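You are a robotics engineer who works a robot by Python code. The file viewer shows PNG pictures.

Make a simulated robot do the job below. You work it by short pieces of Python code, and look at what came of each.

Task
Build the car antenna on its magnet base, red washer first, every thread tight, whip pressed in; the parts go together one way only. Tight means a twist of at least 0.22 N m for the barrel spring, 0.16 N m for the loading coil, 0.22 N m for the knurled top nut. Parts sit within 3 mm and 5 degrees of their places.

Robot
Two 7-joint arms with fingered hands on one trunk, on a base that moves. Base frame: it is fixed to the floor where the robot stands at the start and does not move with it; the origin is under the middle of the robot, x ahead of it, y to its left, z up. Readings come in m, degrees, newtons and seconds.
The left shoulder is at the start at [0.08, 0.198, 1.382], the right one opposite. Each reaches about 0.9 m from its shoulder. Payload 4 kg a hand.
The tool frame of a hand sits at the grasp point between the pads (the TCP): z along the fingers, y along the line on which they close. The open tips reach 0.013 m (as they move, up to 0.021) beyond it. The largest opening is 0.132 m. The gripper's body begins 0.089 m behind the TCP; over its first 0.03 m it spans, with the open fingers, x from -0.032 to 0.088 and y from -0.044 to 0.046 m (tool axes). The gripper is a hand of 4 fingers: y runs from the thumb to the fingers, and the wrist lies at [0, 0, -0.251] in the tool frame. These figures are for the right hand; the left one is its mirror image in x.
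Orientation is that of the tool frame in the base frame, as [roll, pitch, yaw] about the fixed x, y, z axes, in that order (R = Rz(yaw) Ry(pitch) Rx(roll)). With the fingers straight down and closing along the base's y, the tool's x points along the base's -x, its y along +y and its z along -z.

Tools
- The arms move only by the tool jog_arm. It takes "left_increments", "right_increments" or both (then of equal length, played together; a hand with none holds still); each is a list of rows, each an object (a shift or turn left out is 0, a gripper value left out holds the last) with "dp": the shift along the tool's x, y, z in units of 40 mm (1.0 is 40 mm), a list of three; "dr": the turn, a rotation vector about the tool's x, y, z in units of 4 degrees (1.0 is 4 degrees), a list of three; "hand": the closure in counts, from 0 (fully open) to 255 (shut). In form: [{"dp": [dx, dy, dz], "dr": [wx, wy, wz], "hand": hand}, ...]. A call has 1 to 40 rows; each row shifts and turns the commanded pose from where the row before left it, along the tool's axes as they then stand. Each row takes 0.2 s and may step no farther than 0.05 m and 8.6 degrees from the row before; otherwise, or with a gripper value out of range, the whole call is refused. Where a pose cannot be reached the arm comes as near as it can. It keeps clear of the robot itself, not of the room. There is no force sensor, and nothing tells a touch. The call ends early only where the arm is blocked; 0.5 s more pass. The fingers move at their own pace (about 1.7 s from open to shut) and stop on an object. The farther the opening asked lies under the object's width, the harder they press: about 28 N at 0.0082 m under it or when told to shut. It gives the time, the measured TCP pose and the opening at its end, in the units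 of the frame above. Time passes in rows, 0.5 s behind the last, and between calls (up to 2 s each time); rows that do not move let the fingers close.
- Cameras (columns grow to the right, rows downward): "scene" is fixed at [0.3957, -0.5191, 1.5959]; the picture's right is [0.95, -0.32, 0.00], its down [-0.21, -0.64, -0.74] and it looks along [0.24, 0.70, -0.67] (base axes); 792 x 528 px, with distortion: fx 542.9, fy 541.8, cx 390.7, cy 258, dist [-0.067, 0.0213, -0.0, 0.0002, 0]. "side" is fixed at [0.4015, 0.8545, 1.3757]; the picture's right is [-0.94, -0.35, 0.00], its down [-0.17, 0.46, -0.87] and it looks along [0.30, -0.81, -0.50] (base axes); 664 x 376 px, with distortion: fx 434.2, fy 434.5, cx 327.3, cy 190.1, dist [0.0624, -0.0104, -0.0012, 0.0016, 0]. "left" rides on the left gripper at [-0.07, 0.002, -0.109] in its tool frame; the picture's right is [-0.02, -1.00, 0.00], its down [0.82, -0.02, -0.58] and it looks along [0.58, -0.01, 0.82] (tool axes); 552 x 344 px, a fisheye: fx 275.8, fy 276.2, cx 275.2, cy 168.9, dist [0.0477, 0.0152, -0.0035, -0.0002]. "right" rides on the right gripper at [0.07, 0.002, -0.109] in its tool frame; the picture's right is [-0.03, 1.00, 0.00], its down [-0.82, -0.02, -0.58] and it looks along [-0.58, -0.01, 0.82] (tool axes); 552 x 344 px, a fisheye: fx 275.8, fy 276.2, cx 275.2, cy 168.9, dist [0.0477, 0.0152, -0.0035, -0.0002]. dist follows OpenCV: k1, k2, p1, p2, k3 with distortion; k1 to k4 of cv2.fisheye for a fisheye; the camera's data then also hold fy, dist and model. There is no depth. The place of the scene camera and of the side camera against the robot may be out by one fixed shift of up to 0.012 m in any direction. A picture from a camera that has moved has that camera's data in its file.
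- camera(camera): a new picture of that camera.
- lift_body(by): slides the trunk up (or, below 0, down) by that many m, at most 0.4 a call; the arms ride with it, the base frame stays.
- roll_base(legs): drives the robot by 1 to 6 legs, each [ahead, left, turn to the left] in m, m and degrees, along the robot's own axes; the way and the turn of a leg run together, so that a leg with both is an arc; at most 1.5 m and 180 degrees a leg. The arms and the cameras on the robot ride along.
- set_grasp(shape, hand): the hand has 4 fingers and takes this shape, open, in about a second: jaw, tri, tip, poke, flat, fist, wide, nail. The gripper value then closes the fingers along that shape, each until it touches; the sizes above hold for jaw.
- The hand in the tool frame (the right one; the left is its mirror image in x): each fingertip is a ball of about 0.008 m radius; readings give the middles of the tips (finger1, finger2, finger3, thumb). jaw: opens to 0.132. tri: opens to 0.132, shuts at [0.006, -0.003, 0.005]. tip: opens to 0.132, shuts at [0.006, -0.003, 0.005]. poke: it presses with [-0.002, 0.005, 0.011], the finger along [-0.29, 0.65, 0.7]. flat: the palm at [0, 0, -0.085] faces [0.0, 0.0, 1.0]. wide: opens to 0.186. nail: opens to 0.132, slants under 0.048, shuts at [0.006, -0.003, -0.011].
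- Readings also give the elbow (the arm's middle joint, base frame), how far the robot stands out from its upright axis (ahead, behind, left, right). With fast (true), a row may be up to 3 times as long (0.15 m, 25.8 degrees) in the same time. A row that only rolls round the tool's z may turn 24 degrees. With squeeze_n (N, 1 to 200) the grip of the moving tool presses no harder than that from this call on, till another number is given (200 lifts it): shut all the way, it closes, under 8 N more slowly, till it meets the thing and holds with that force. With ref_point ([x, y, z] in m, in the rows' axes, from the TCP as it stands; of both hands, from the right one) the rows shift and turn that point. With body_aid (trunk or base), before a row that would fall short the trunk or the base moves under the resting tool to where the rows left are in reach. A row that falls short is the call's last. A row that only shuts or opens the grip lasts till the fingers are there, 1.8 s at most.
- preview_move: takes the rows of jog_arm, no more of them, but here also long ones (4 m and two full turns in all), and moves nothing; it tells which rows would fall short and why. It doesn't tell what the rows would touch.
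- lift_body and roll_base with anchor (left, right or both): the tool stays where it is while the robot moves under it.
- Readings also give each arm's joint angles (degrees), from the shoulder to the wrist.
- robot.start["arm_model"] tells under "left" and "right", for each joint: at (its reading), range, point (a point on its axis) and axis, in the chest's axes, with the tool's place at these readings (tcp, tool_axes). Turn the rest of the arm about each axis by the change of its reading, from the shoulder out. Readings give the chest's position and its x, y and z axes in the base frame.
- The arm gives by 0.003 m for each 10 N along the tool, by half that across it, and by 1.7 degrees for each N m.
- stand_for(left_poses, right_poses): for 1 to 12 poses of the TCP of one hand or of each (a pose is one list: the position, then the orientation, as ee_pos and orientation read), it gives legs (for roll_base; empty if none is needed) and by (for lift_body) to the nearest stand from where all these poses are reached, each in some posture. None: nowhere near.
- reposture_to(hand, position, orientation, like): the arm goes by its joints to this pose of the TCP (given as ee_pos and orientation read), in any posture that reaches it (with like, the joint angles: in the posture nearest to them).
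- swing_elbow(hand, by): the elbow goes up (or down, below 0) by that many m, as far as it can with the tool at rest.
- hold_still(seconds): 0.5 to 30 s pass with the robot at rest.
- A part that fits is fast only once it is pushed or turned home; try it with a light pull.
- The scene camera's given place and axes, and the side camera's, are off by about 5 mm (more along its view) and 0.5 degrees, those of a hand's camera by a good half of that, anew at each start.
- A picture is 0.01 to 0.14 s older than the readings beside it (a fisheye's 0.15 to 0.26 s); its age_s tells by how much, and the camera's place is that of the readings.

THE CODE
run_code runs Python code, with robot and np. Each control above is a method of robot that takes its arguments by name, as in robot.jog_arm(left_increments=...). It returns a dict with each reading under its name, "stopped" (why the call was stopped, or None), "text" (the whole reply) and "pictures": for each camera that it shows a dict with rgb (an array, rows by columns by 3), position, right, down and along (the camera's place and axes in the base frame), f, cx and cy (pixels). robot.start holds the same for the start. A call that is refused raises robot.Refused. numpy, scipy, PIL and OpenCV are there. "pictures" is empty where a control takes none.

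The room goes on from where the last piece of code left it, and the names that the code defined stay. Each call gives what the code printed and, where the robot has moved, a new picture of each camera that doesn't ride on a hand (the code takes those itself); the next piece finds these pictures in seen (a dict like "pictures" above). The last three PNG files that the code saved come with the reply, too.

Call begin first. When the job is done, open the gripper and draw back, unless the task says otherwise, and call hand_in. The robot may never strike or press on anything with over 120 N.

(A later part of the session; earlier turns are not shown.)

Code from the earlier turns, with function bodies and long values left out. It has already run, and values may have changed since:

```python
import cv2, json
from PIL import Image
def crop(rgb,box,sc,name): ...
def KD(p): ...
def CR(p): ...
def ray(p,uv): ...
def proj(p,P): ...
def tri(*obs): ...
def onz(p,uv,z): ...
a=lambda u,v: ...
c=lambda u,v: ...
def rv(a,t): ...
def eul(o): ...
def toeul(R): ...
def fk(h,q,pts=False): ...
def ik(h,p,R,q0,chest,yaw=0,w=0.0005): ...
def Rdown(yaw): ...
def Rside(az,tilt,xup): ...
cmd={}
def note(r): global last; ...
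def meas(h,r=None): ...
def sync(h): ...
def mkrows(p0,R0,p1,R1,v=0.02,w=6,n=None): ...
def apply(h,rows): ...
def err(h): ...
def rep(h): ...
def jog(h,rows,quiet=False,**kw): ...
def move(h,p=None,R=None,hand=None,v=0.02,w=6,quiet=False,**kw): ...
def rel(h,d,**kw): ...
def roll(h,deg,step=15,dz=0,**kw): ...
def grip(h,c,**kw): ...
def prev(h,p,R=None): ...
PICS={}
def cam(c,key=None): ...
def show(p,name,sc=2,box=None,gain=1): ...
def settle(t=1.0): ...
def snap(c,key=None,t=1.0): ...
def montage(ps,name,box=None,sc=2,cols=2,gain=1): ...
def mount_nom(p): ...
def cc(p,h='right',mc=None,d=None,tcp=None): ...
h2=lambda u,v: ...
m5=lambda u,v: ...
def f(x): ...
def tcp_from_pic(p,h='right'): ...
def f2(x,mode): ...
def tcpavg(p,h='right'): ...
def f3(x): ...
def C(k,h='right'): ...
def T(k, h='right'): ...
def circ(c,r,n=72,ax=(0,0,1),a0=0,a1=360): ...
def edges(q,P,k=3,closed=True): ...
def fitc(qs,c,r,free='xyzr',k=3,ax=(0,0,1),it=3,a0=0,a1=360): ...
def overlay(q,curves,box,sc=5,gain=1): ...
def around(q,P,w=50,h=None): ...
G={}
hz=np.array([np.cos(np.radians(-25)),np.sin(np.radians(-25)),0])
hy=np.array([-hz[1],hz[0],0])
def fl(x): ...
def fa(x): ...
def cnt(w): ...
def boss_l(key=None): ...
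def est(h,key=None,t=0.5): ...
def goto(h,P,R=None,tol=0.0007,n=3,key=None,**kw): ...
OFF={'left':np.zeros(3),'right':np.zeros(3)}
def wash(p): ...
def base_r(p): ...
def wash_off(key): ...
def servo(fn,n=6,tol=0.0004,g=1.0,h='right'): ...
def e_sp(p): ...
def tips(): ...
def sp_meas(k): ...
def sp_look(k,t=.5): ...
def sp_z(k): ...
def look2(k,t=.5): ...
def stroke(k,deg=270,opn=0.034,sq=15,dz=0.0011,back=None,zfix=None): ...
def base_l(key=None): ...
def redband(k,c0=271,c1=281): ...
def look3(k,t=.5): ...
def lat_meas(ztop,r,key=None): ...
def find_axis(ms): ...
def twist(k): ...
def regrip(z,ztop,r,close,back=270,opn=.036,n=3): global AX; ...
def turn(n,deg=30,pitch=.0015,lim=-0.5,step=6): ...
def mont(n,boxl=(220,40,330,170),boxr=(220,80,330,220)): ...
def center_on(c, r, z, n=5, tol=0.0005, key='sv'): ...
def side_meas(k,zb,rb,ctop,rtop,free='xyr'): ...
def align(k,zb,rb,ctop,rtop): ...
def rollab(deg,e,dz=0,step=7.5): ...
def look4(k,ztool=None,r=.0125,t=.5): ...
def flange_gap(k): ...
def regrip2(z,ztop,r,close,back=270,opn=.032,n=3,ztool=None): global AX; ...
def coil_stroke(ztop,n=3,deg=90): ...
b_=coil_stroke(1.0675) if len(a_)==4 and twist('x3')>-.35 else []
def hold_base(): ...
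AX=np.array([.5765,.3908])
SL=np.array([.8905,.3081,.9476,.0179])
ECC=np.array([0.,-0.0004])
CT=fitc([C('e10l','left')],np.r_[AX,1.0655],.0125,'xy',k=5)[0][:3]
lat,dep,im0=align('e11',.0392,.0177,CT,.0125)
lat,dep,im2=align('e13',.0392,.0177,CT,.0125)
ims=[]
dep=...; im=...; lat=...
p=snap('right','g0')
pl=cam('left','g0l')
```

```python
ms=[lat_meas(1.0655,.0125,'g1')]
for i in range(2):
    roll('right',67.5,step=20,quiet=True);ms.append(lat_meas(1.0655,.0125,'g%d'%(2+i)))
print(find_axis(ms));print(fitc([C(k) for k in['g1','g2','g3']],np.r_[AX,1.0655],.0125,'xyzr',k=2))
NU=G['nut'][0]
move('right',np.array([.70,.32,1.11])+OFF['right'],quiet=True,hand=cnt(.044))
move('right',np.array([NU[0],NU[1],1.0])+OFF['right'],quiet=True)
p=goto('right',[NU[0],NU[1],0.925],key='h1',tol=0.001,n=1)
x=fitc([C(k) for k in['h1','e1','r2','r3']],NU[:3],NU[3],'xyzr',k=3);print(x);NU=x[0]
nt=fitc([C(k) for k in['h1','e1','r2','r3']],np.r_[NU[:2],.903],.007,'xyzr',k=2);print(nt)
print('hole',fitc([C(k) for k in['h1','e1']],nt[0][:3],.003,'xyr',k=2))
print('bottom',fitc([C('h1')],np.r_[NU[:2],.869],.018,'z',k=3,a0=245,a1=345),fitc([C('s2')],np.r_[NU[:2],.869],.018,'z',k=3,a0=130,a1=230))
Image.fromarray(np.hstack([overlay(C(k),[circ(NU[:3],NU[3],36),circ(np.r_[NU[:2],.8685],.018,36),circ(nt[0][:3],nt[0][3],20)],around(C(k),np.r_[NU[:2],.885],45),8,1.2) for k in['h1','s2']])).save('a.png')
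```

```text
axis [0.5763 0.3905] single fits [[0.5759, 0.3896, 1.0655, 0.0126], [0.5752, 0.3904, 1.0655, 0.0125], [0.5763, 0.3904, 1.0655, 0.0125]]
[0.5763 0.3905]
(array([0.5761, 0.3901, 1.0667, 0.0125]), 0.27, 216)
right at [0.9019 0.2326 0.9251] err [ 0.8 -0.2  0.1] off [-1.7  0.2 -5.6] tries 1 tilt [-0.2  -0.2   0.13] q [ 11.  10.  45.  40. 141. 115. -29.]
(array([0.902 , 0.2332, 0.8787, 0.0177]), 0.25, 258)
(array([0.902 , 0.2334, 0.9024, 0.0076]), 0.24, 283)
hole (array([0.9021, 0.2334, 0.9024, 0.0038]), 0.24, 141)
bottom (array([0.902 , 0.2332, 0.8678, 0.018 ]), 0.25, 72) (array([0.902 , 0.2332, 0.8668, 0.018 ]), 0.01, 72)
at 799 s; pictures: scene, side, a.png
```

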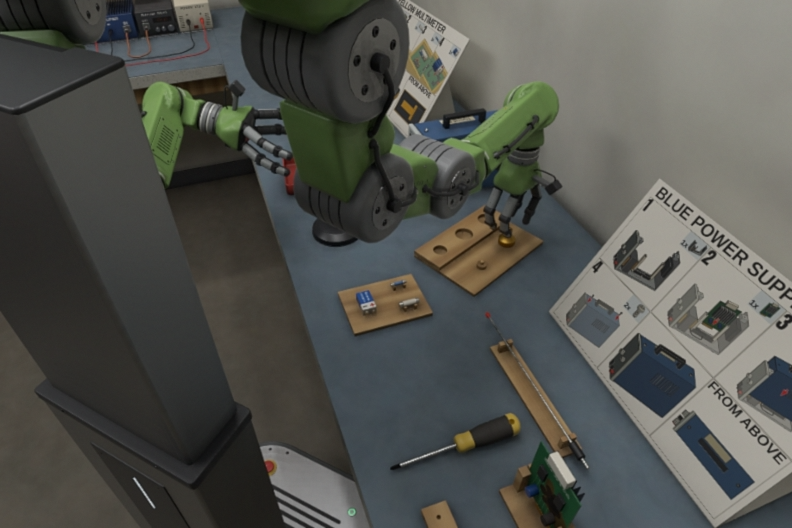

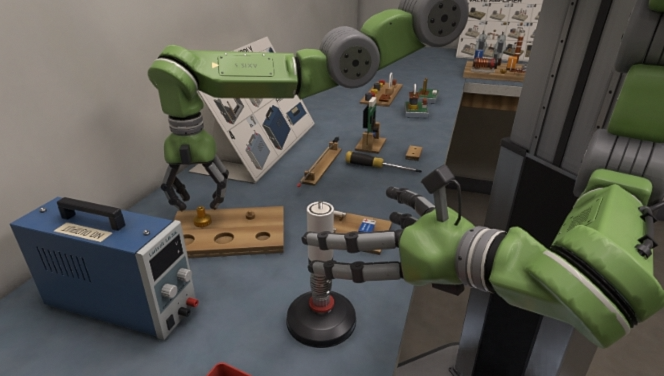

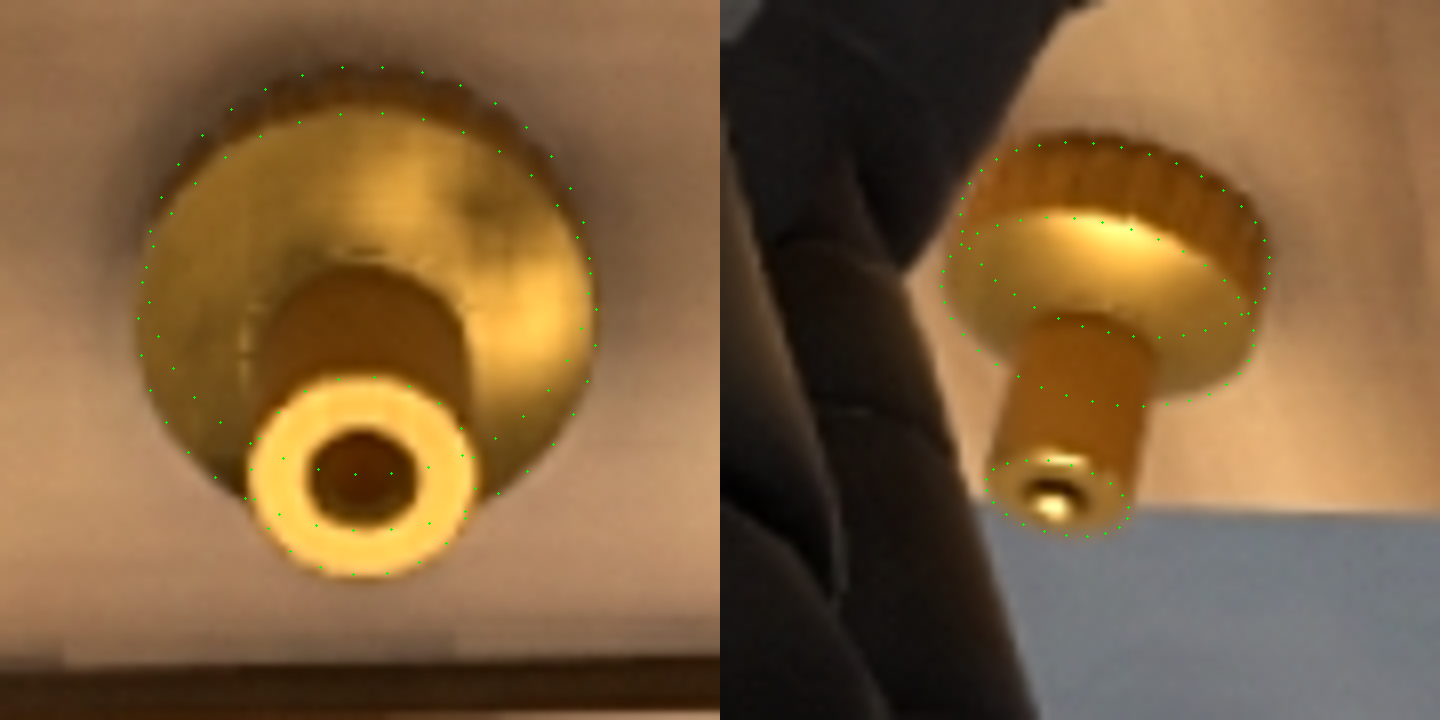

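```python
NT=nt[0]
p=goto('right',[NU[0],NU[1],0.886],v=0.008,n=0)
p,x=center_on(NT[:3],NT[3],.8815,n=4,tol=.0007)
grip('right',cnt(.028),quiet=True)
grip('right',232,quiet=True);p=snap('right','h3',1.5);print(tips())
zc=tcpavg(p)[0][2];print(zc)
print(fitc([T(p)],[0,0,zc-NT[2]],NT[3],'xy',k=4))
rel('right',[0,0,0.015],v=0.003,quiet=True);p2=snap('right','h4',1.5);print(tips())
print(fitc([T(p2)],[0,0,zc-NT[2]],NT[3],'xy',k=4))
p3=snap('right','h5',6);print(tips())
print(fitc([T(p3)],[0,0,zc-NT[2]],NT[3],'xy',k=4))
montage([p,p2,p3],'a.png',box=(210,80,340,230),sc=3.6,gain=1.3,cols=3)
```

```text
right at [0.9029 0.2328 0.8864] err [ 0.8 -0.4  0.4] off [-2.6  0.6 -6. ] tries 0 tilt [-0.18 -0.17  0.11] q [ 11.  13.  38.  38. 146. 107. -25.]
  tool ex cam -1.92 map -0.91, ey cam 0.16 map 0.51, z 0.8865
  tool ex cam -0.27 map 0.57, ey cam 0.65 map 1.25, z 0.8829
  tool ex cam -1.22 map -0.30, ey cam -0.67 map -1.19, z 0.8830
  tool ex cam -0.65 map -0.24, ey cam 0.11 map 0.07, z 0.8823
('w', 0.0193, 'y', [0.0116, 0.0108, -0.0122, -0.012], 'z', [0.0014, 0.0021, 0.0023, 0.0024])
0.880093791274549
(array([-0.0016, -0.0002, -0.0223,  0.0076]), 0.26, 50)
('w', 0.0193, 'y', [0.0116, 0.012, -0.0122, -0.0124], 'z', [0.0014, 0.0021, 0.0023, 0.0037])
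(array([-0.0009,  0.0005, -0.0223,  0.0076]), 0.5, 51)
('w', 0.0194, 'y', [0.0116, 0.012, -0.0112, -0.0124], 'z', [0.0014, 0.0021, 0.0021, 0.0037])
(array([-0.0007,  0.0002, -0.0223,  0.0076]), 0.75, 52)
at 817 s; pictures: scene, side, a.png
```

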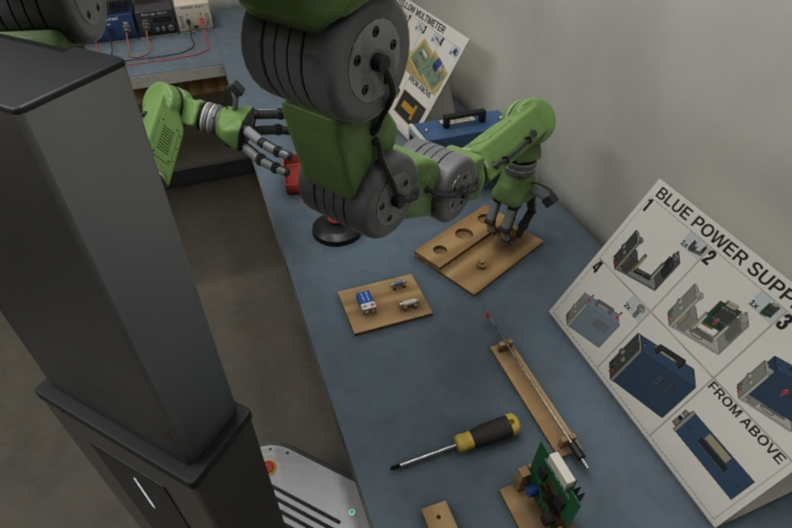

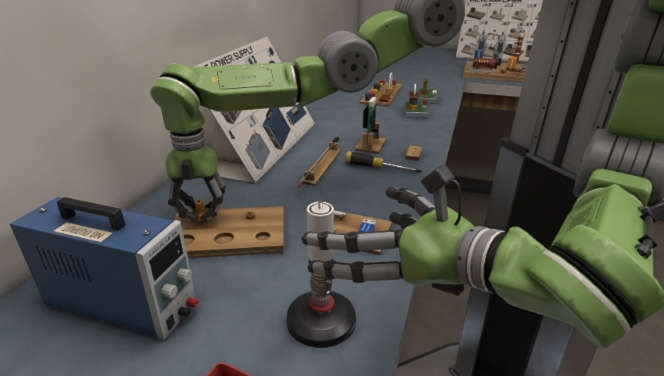

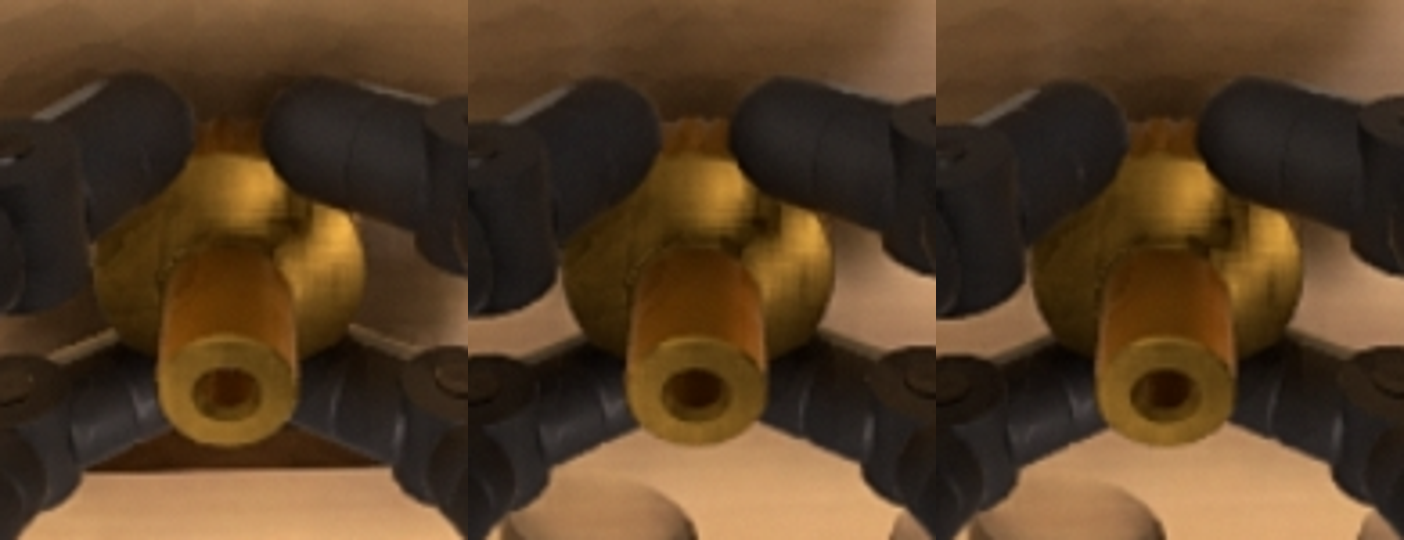

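```python
def shift(pa,pb,box=(255,150,295,205)):
    a=cv2.cvtColor(pa['rgb'],cv2.COLOR_RGB2HSV)[...,1].astype(np.float32);b=cv2.cvtColor(pb['rgb'],cv2.COLOR_RGB2HSV)[...,1].astype(np.float32)
    a=cv2.resize(a,None,fx=4,fy=4,interpolation=cv2.INTER_CUBIC);b=cv2.resize(b,None,fx=4,fy=4,interpolation=cv2.INTER_CUBIC)
    x0,y0,x1,y1=np.array(box)*4;m=cv2.matchTemplate(b[y0-32:y1+32,x0-32:x1+32],a[y0:y1,x0:x1],cv2.TM_CCOEFF_NORMED);_,v,_,l=cv2.minMaxLoc(m);return (np.array(l)-32)/4,round(v,2)
print(shift(PICS['h3'],PICS['h5']))
for d in([0,0,.015],[-.01,-.01,0],[.01,.01,0],[0,0,-.015]): rel('right',d,v=.008,quiet=True)
p=snap('right','h6',12);print(tips(),shift(PICS['h5'],p))
montage([PICS['h5'],p],'a.png',box=(210,80,340,230),sc=3.6,gain=1.3,cols=3)
```

```text
(array([0.75, 0.5 ]), 0.78)
('w', 0.0189, 'y', [0.0116, 0.012, -0.0112, -0.0123], 'z', [0.0014, 0.0021, 0.0021, 0.003]) (array([-0.25, -0.5 ]), 0.98)
at 833 s; pictures: scene, side, a.png
```

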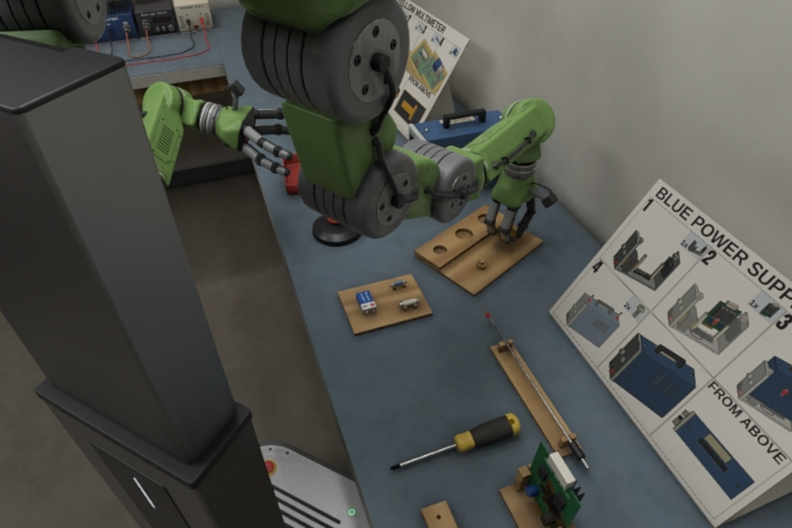

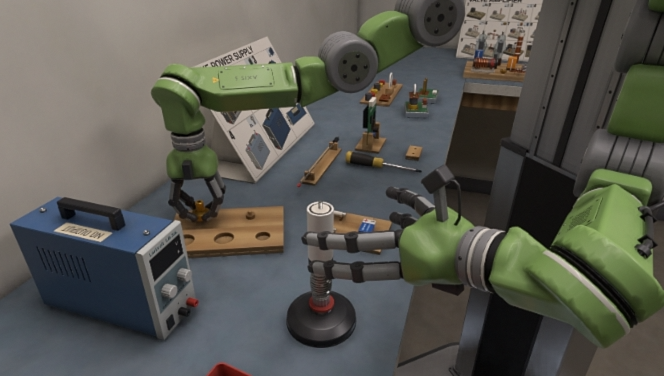

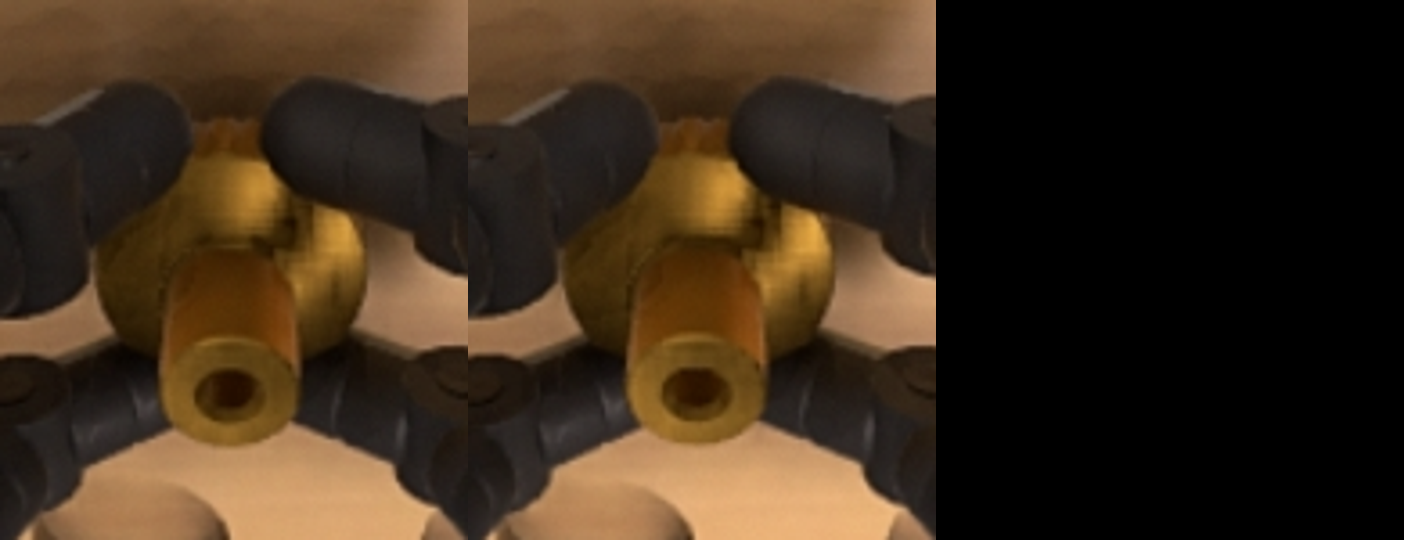

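```python
AX=np.array([.5762,.3904])
move('right',np.array([.89,.235,.94])+OFF['right'],v=0.008,quiet=True)
move('right',np.array([.74,.29,1.02])+OFF['right'],v=0.012,quiet=True)
p=snap('right',None,.5);print(tips(),shift(PICS['h5'],p))
move('right',np.array([.67,.33,1.105])+OFF['right'],v=0.012,quiet=True)
p=goto('right',np.r_[AX,1.103],v=0.012,key='h7',n=1,tol=.001);cam('left','h7l');print(tips(),shift(PICS['h5'],p))
for k,d in(('h8',-45),('h9',-45),('h10',-45)):
    roll('right',d,step=10,quiet=True);p=snap('right',k);cam('left',k+'l');rep('right');print(shift(PICS['h5'],p))
montage([PICS[k+'l'] for k in['h7','h8','h9','h10']],'a.png',box=(215,0,335,120),sc=5,gain=1.3,cols=2)
show(PICS['h10'],'b.png',5,(180,10,380,230),1.3)
```

```text
('w', 0.0191, 'y', [0.0103, 0.012, -0.0112, -0.0123], 'z', [0.0019, 0.0021, 0.0021, 0.003]) (array([ 0.  , -0.25]), 0.88)
right at [0.5775 0.3911 1.1024] err [ 1.3  0.7 -0.6] off [-2.9 -0.7 -4.9] tries 1 tilt [-0.23 -0.25  0.18] q [-34.  -7.  83.  40. 113. 156. -13.]
('w', 0.019, 'y', [0.0103, 0.012, -0.0112, -0.0123], 'z', [0.0019, 0.0021, 0.0021, 0.003]) (array([-0.25, -0.5 ]), 0.76)
right pos [0.5761 0.3882 1.1017] ori [179.8, 0.0, -20.3] err mm [ 1.5 -2.2  4.2] deg [-0.2 -0.   0.3] w 0.019 q [-34.  -9.  90.  31. 120. 147. -50.] t 848.0
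(array([0.25, 0.  ]), 0.89)
right pos [0.5757 0.3897 1.1028] ori [179.8, 0.1, 24.8] err mm [ 1.1 -0.7  5.3] deg [-0.2 -0.1  0.2] w 0.019 q [-34.  -8.  92.  29. 120. 148. -96.] t 850.5
(array([0.  , 0.25]), 0.89)
right pos [0.5755 0.3896 1.1022] ori [179.8, 0.2, 69.8] err mm [ 0.9 -0.8  4.7] deg [-0.2 -0.2  0.2] w 0.019 q [ -34.   -9.   92.   29.  120.  148. -141.] t 853.0
(array([-0.25,  0.  ]), 0.82)
at 853 s; pictures: scene, side, a.png, b.png
```

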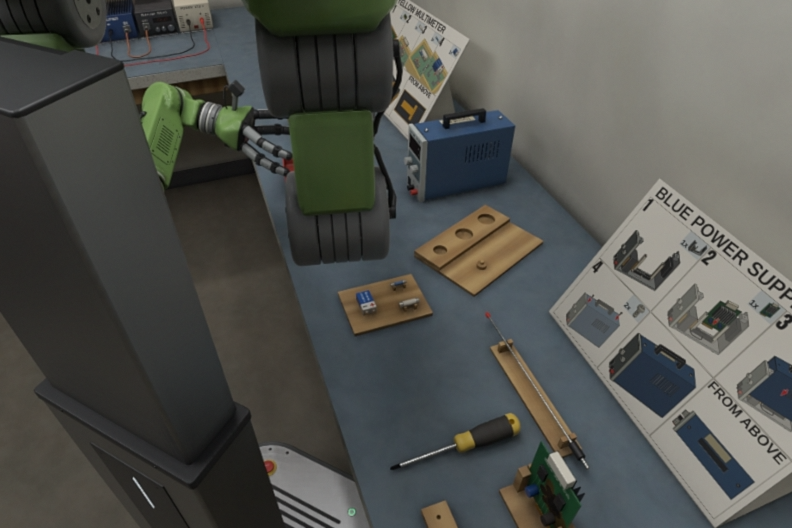

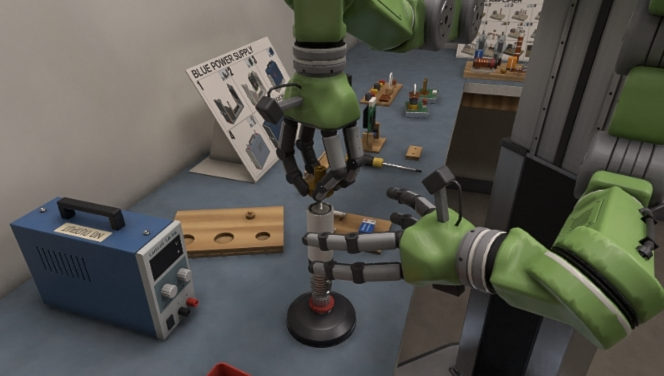

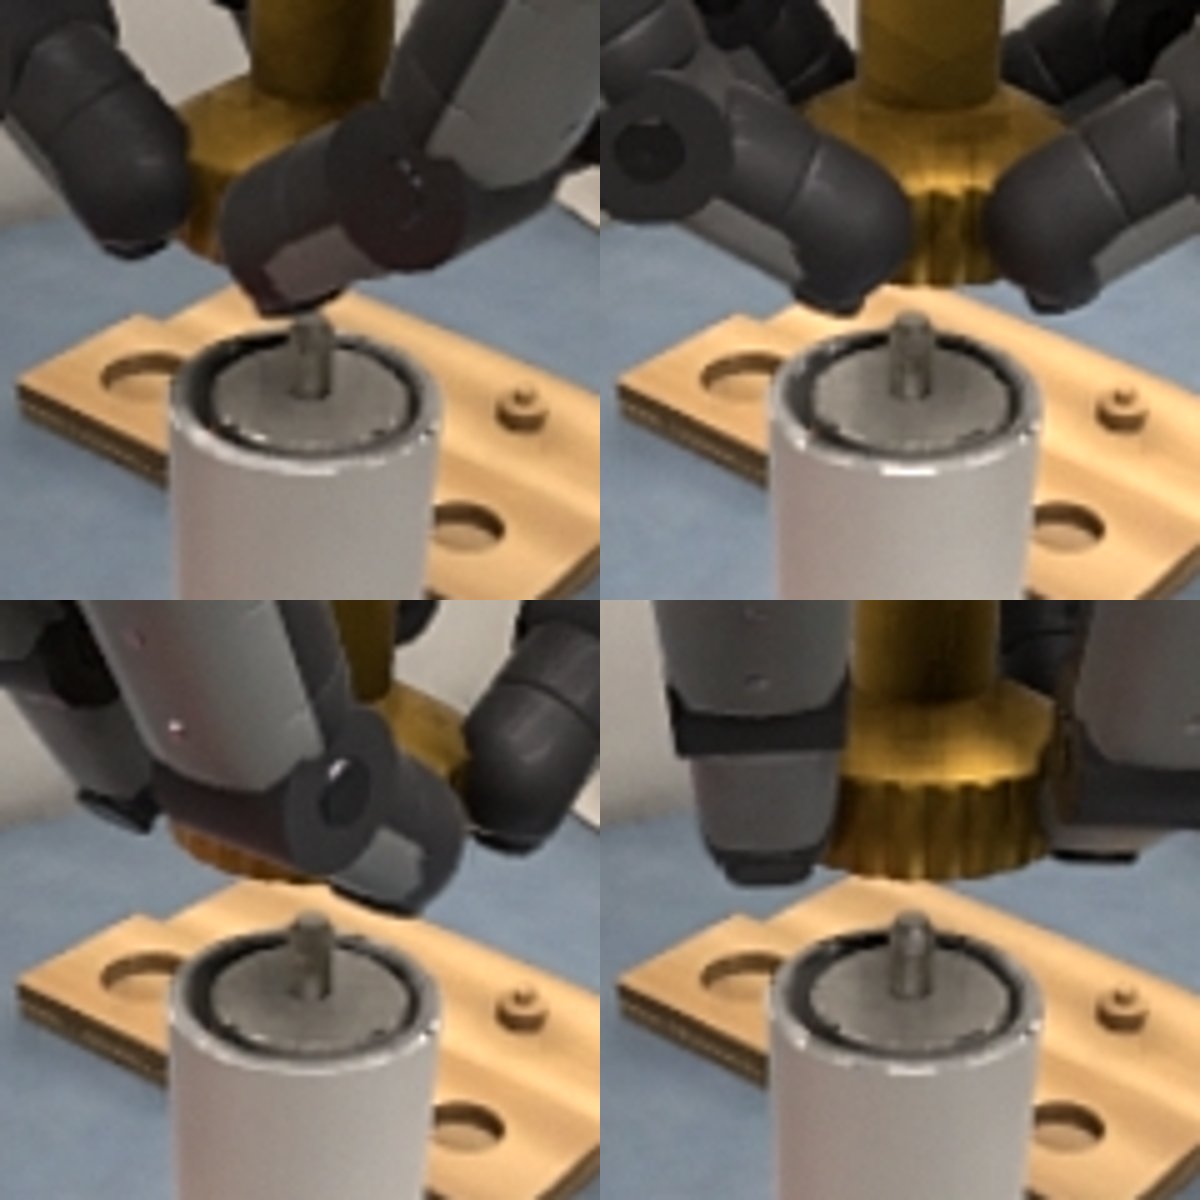

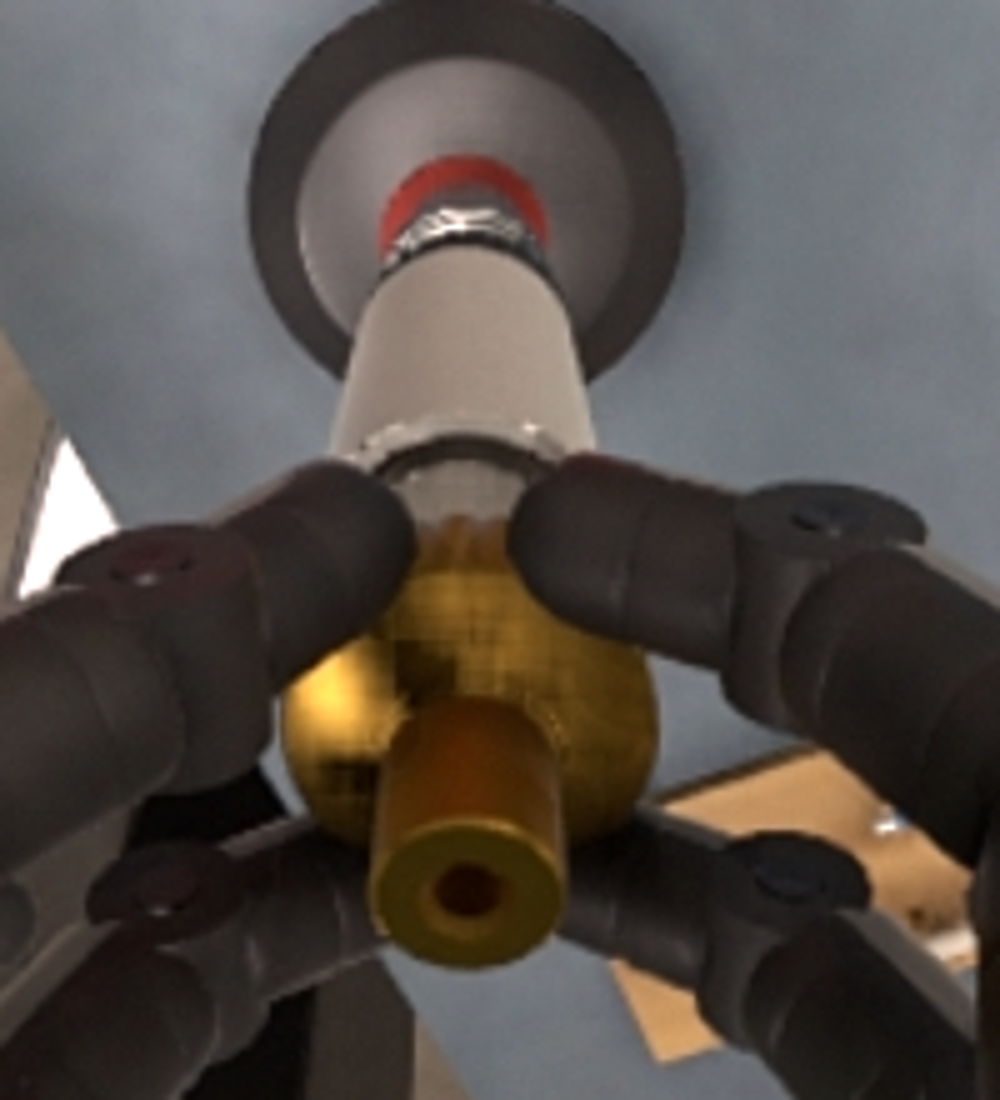

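```python
def lat_of(q,uv,c):
    o,d=ray(q,uv);s_=((np.r_[c[:2],0]-o)@hz)/(d@hz);X=o+d*s_;return (X[:2]-c[:2])@hy[:2],X[2]
m5b=lambda u,v:(215+u/5-.5,v/5-.5)
A=[];B=[]
for k,un,vn,us,vs in[('h7',321.5,50,311,370),('h8',330,50,310,370),('h10',327,60,310,370)]:
    q=C(k+'l','left');t,R=tcpavg(PICS[k]);l1=lat_of(q,m5b(un,vn),AX);l0=lat_of(q,m5b(us,vs),AX)
    hl=(t[:2]-AX)@hy[:2];print(k,'neck lat %.2f z %.4f stud z %.4f hand lat %.2f'%((l1[0]-l0[0])*1e3,l1[1],l0[1],hl*1e3),hy@R[:,0],hy@R[:,1]);A.append([hy@R[:,0],hy@R[:,1]]);B.append(l1[0]-l0[0]-hl)
print(np.linalg.lstsq(np.array(A),np.array(B)*1e3,rcond=None)[:2])
q=T('h10');print(fitc([q],[-.001,0,-.0223],.0076,'xyz',k=3),fitc([q],[0,0,.0016],.0178,'xyz',k=3))
print(fitc([C('h10')],np.r_[AX,.8711],.0537,'xy',k=4))
```

```text
h7 neck lat -0.01 z 1.1127 stud z 1.0704 hand lat 1.18 -0.6403815647498134 -0.7680546505530058
h8 neck lat -1.08 z 1.1127 stud z 1.0704 hand lat -1.22 0.08212461045842662 -0.996614819066215
h10 neck lat -0.79 z 1.1115 stud z 1.0704 hand lat -0.80 0.9964513834932328 0.08416098357063767
(array([0.4347, 0.3559]), array([0.8193]))
(array([-0.0013, -0.0001, -0.0227,  0.0076]), 0.06, 67) (array([-0.0004,  0.0001, -0.0002,  0.0178]), 0.31, 35)
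(array([0.5764, 0.3922, 0.8711, 0.0537]), 0.25, 60)
at 853 s; pictures: none, as the robot has not moved
```

```python
ECC=np.array([.0003,.0001])
STL=lat_of(C('h10l','left'),m5b(310,370),AX)[0]
def nut_align(k):
    p=snap('right',k,.5);pl=cam('left',k+'l');t,R=tcpavg(p);q=C(pl,'left')
    u,v=proj(q,np.r_[AX,t[2]+.013])[0];v=int(round(v));a=pl['rgb'].astype(float)[v-2:v+3].mean(0);y=(a[:,0]-a[:,2])/(a[:,0]+10)
    xs=np.arange(u-25,u+25,.05);f=np.interp(xs,np.arange(552),y);i=np.where(f>.35)[0];ul,ur=xs[i[0]],xs[i[-1]]
    ll,lr=lat_of(q,(ul,v),AX)[0],lat_of(q,(ur,v),AX)[0];lat=lr+.0076-STL
    b=fitc([C(p)],np.r_[AX,.8711],.0537,'xy',k=4)[0];pos=(t+R@np.r_[ECC,.0133])[:2]
    d1=(pos-b[:2])@R[:2,1]*np.sign(R[:2,1]@hz[:2]);d2=(pos-AX)@hz[:2];ct=(cmd['right'][0]-t)[2]
    print(k,'zb %.4f c-t %.1f | lat left %.2f (mid %.2f, width %.1f) map %.2f | depth base %.2f map %.2f'%(t[2]-.0133,ct*1e3,lat*1e3,((ll+lr)/2-STL)*1e3,(ll-lr)*1e3,(pos-AX)@hy[:2]*1e3,d1*1e3,d2*1e3),shift(PICS['h10'],p))
    return ((ll+lr)/2-STL+lat)/2,(2*d1+d2)/3,ct
rel('right',0.0008*hy+np.array([0,0,-.004]),v=.002,quiet=True)
lat,dep,ct=nut_align('i0')
rel('right',-lat*.7*hy-dep*.7*hz+np.array([0,0,-.004]),v=.002,quiet=True)
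lat,dep,ct=nut_align('i1')
montage([PICS[k+'l'] for k in['i0','i1']],'a.png',box=(215,0,335,120),sc=5,gain=1.3,cols=2)
```

```text
i0 zb 1.0858 c-t -5.6 | lat left 0.26 (mid 0.46, width 15.6) map 0.68 | depth base 1.29 map 0.95 (array([0., 0.]), 1.0)
i1 zb 1.0811 c-t -4.9 | lat left -0.17 (mid -0.05, width 15.4) map 0.64 | depth base 0.74 map 0.67 (array([0., 0.]), 1.0)
at 856 s; pictures: scene, side, a.png
```

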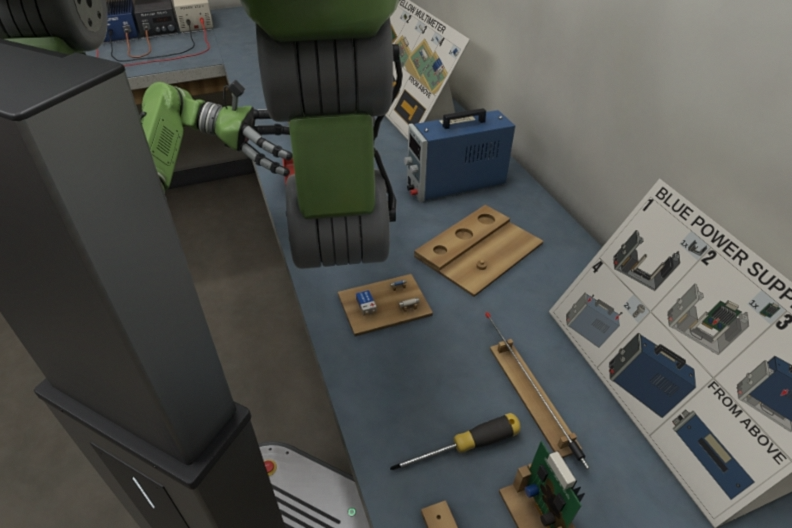

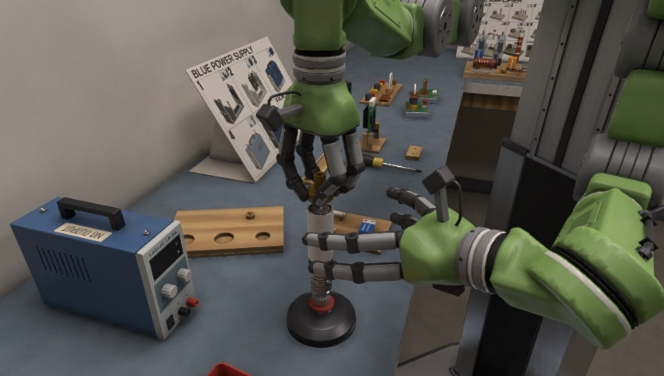

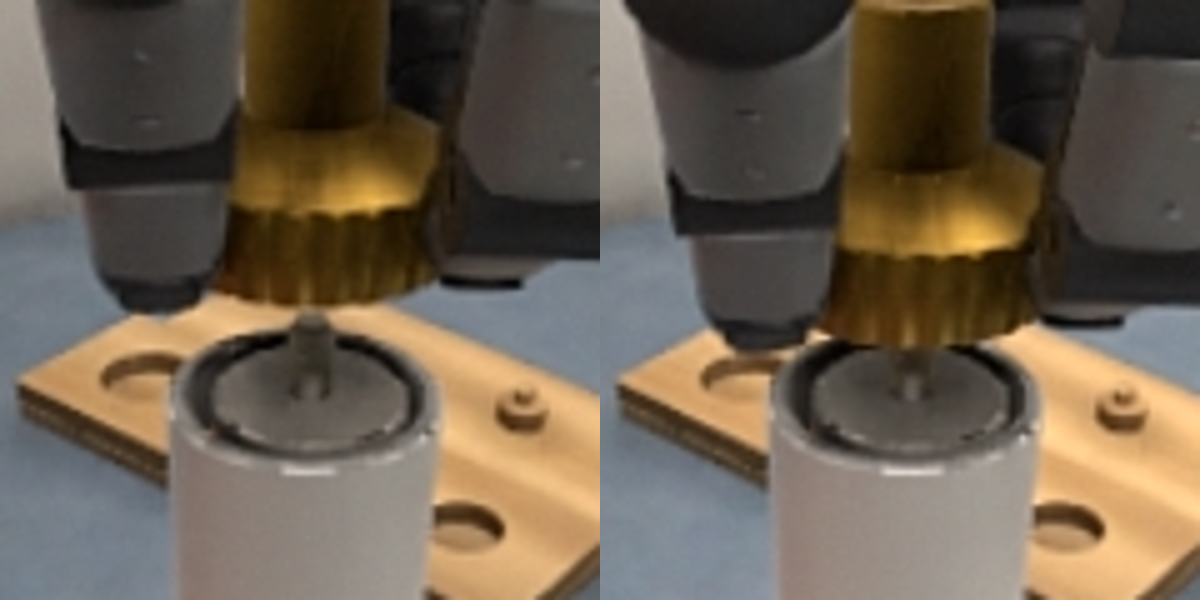

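```python
ks=[]
for i in range(2,9):
    c_=np.zeros(3) if i>4 else -lat*.7*hy-dep*.7*hz
    rel('right',c_+np.array([0,0,-.002]),v=.001,quiet=True)
    lat,dep,ct=nut_align('i%d'%i);ks.append('i%d'%i)
    if ct<-.0072: break
montage([PICS[k+'l'] for k in ks],'a.png',box=(225,0,325,120),sc=3.5,gain=1.4,cols=4)
```

```text
i2 zb 1.0793 c-t -5.1 | lat left -0.40 (mid -0.20, width 15.6) map -0.15 | depth base -0.29 map -0.31 (array([0., 0.]), 0.99)
i3 zb 1.0777 c-t -5.5 | lat left -0.34 (mid 0.13, width 16.2) map 0.75 | depth base -0.27 map -0.59 (array([-0.25,  0.  ]), 0.99)
i4 zb 1.0756 c-t -5.4 | lat left 0.44 (mid 0.61, width 15.5) map 1.05 | depth base 0.24 map -0.27 (array([-0.25,  0.  ]), 0.99)
i5 zb 1.0724 c-t -4.2 | lat left 0.65 (mid 0.81, width 15.5) map 0.98 | depth base 0.45 map 0.05 (array([0., 0.]), 1.0)
i6 zb 1.0716 c-t -5.4 | lat left 0.93 (mid 1.01, width 15.4) map 1.26 | depth base 0.43 map -0.00 (array([0., 0.]), 1.0)
i7 zb 1.0688 c-t -4.6 | lat left -0.14 (mid 0.02, width 15.5) map 0.28 | depth base 0.38 map -0.38 (array([0.5, 0.5]), 0.99)
i8 zb 1.0686 c-t -6.4 | lat left -0.14 (mid -0.01, width 15.5) map 0.29 | depth base 0.36 map -0.41 (array([0.5, 0.5]), 0.99)
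at 867 s; pictures: scene, side, a.png
```

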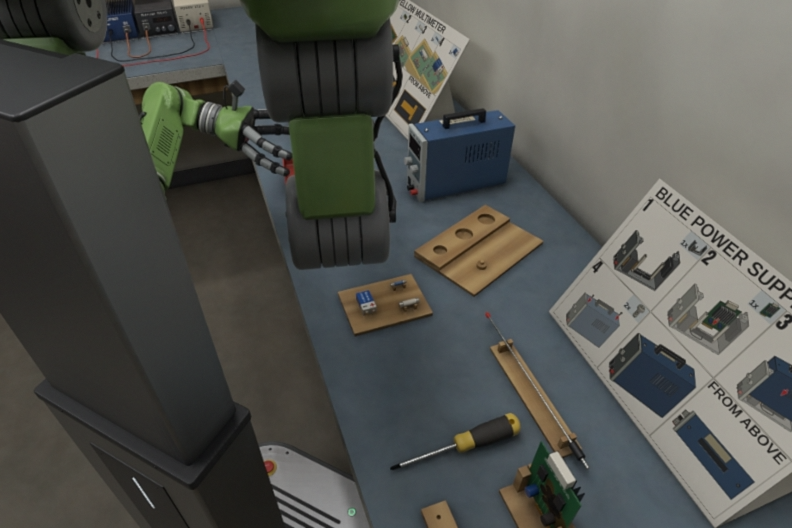

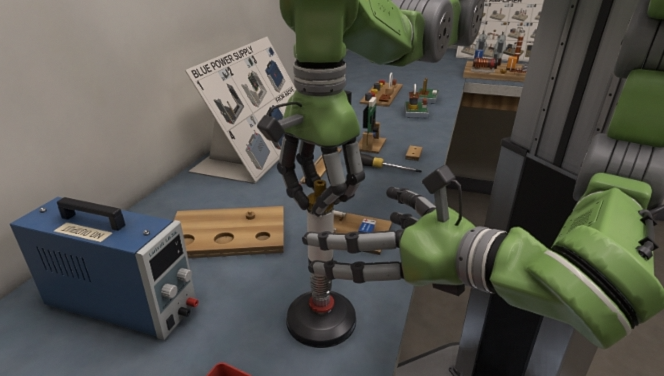

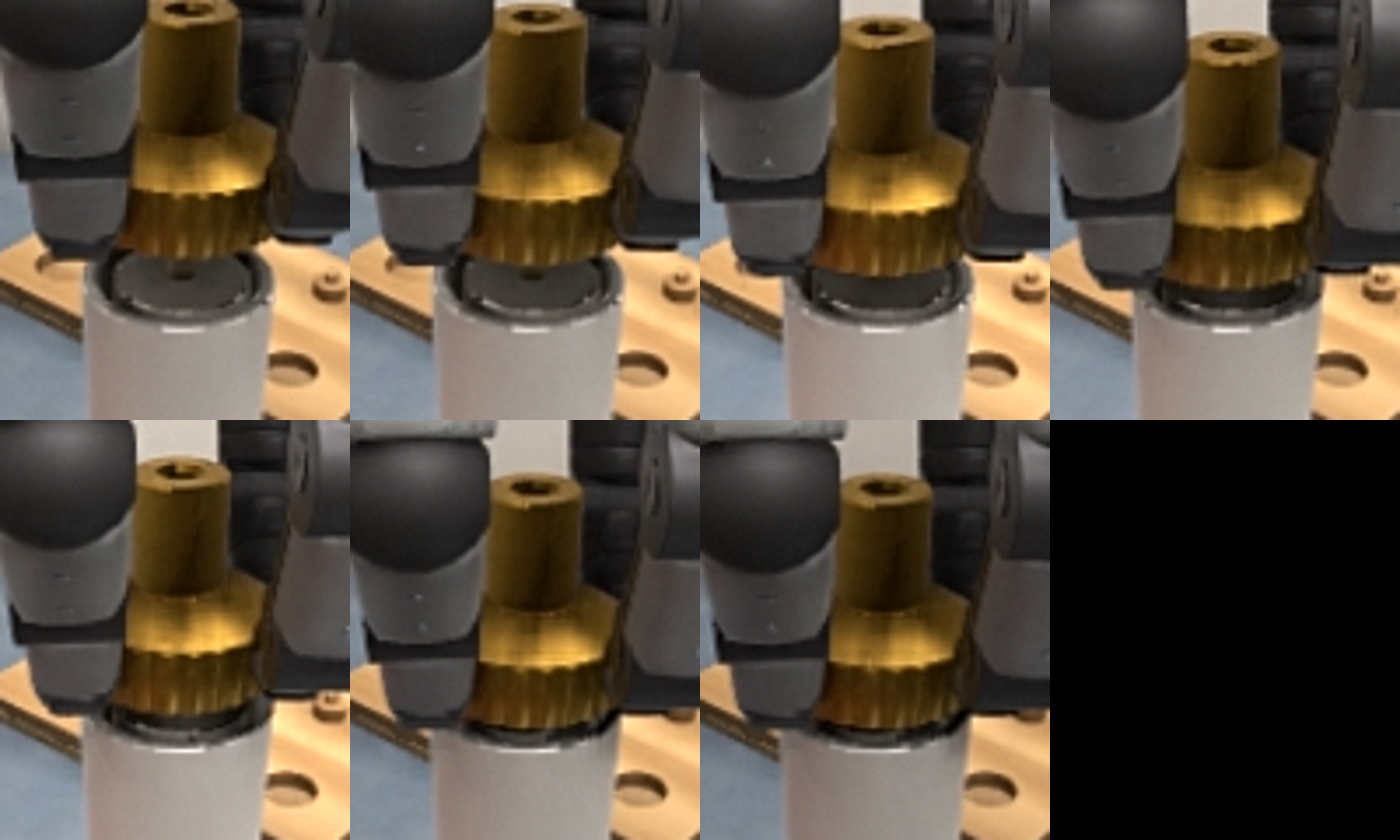

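```python
rel('right',[0,0,-.001],quiet=True)
look4('x0',-.0225,.0076)
for i in range(1,4):
    roll('right',90,step=10,dz=.00025,quiet=True);look4('x%d'%i,-.0225,.0076)
    if twist('x%d'%i)<-.4: break
montage([PICS['x%dl'%j] for j in range(i+1)],'a.png',box=(225,0,325,120),sc=3.5,gain=1.4,cols=4)
montage([PICS['x%d'%j] for j in range(i+1)],'b.png',box=(225,90,325,210),sc=3.5,gain=1.4,cols=4)
```

```text
x0 tcp [0.5757 0.3907 1.0818] c-t [-1.5  0.9 -7.3] J7 -139.7 twist 0.20 0.20 0.11 y [ 10.3  12.  -11.2 -12.3] w 0.019 top [ -1.7   0.2 -22.7] ztop 1.1046 L 0.18
x1 tcp [0.5755 0.3915 1.0814] c-t [-1.3  0.  -7.1] J7 -53.9 twist 0.10 0.10 0.02 y [ 10.3  12.  -11.2 -11.4] w 0.0191 top [  2.6   0.1 -27.2] ztop 1.1086 L 0.08
x2 tcp [0.576  0.3913 1.0807] c-t [-1.8  0.3 -6.7] J7 36.9 twist 0.30 0.30 0.26 y [ 10.3  12.  -11.2 -12.3] w 0.0191 top [  0.4  -0.2 -25.2] ztop 1.1060 L 0.19
x3 tcp [0.5759 0.3911 1.0808] c-t [-1.7  0.4 -7.1] J7 126.2 twist 0.20 -0.10 0.05 y [ 10.3  10.8 -11.2 -12.3] w 0.0191 top [ -0.    0.1 -25.1] ztop 1.1059 L -0.11
at 876 s; pictures: scene, side, a.png, b.png
```

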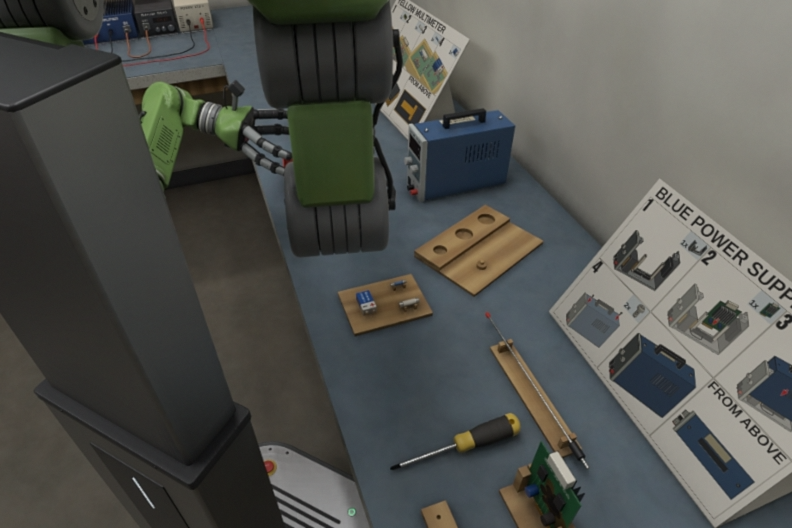

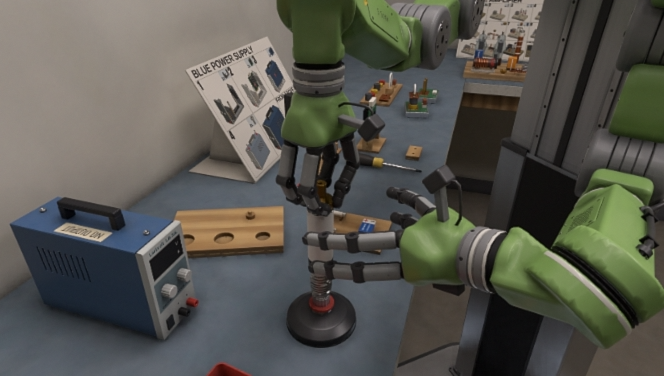

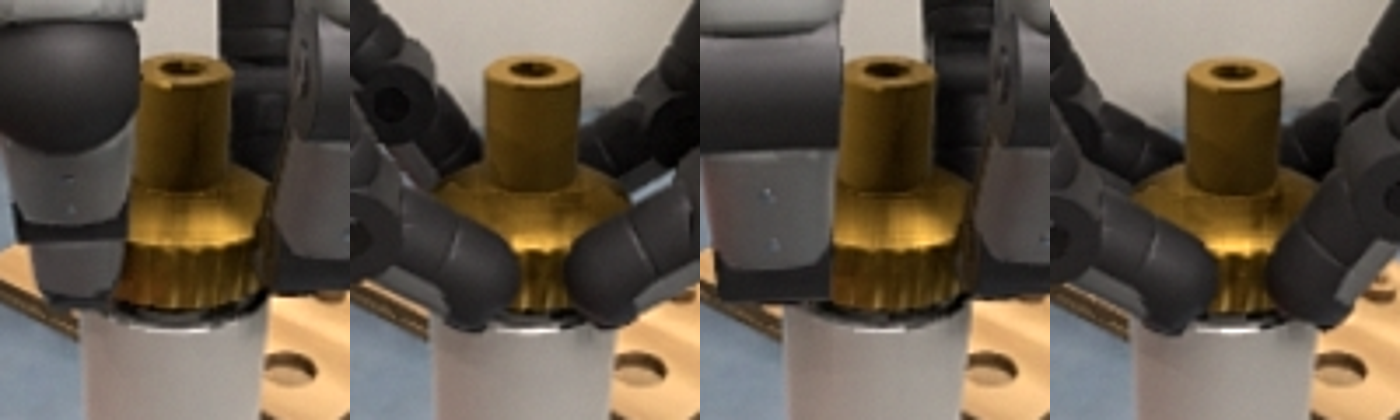

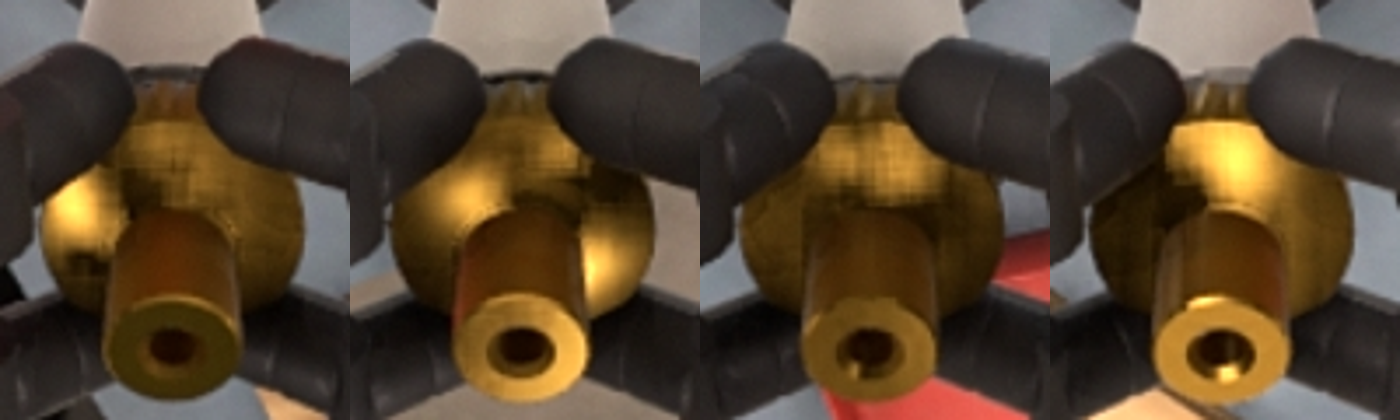

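```python
def nut_rows(k):
    a=PICS[k+'l']['rgb'].astype(float);q=C(k+'l','left');u=int(round(proj(q,np.r_[AX,1.1])[0][0]));c=a[5:110,u-3:u+4].mean(1);y=(c[:,0]-c[:,2])/(c[:,0]+10)
    f=np.interp(np.arange(0,104,.05),np.arange(105),y);i=np.where(f>.35)[0];g=np.interp(np.arange(0,104,.05),np.arange(105),c[:,2]);j=np.where((g>110)&(np.arange(len(g))>i[-1]-40))[0]
    return float(round(5+i[0]*.05,2)),float(round(5+j[0]*.05,2))
for j in range(4): print(nut_rows('x%d'%j))
def nut_stroke(ztop,close=228,n=3,deg=90,lim=-.35):
    regrip2(ztop-.0235,ztop,.0076,close,opn=.034)
    for i in range(1,n+1):
        roll('right',deg,step=10,dz=.001*deg/360,quiet=True);look4('x%d'%i,-.0235,.0076);print('    ',nut_rows('x%d'%i))
        if twist('x%d'%i)<lim: break
    return [PICS['x%dl'%j] for j in range(i+1)]
a_=nut_stroke(1.1038)
b_=nut_stroke(1.1031) if len(a_)==4 and twist('x3')>-.35 else []
montage(a_+b_,'a.png',box=(225,0,325,120),sc=3.5,gain=1.4,cols=4)
```

```text
(15.45, 93.75)
(15.7, 93.45)
(15.85, 93.6)
(16.5, 93.25)
axis [0.5761 0.391 ] single fits [[0.5782, 0.3907, 1.1038, 0.0077], [0.5764, 0.3923, 1.1038, 0.0081], [0.5748, 0.391, 1.1038, 0.0079], [0.5753, 0.3884, 1.1038, 0.0076]]
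  tool ex cam -1.26 map 1.58, ey cam 0.39 map 0.35, z 1.0794
x0 tcp [0.5752 0.3905 1.0787] c-t [-1.   1.1 -4.9] J7 -135.7 twist -0.20 -0.10 -0.14 y [ 13.7  14.4 -14.  -13.7] w 0.0156 top [ -1.5   0.7 -25.4] ztop 1.1041 L 0.09
x1 tcp [0.5753 0.3903 1.0791] c-t [-1.2  1.2 -5.6] J7 -52.7 twist 0.10 -0.10 -0.13 y [ 13.7  14.2 -14.6 -14.4] w 0.0149 top [ -1.2   0.6 -25. ] ztop 1.1040 L 0.09
     (16.6, 92.2)
x2 tcp [0.5768 0.3906 1.0803] c-t [-2.7  1.  -7. ] J7 36.6 twist -0.00 -0.10 -0.07 y [ 14.   14.3 -14.6 -14.4] w 0.0148 top [ -0.6   0.3 -25.4] ztop 1.1056 L 0.09
Traceback (most recent call last):
  File "code92", line 13, in <module>
    a_=nut_stroke(1.1038)
  File "code92", line 10, in nut_stroke
    roll('right',deg,step=10,dz=.001*deg/360,quiet=True);look4('x%d'%i,-.0235,.0076);print('    ',nut_rows('x%d'%i))
                                                                                                  ~~~~~~~~^^^^^^^^^
  File "code92", line 5, in nut_rows
    return float(round(5+i[0]*.05,2)),float(round(5+j[0]*.05,2))
                                                    ~^^^
IndexError: index 0 is out of bounds for axis 0 with size 0
at 893 s; pictures: scene, side
```

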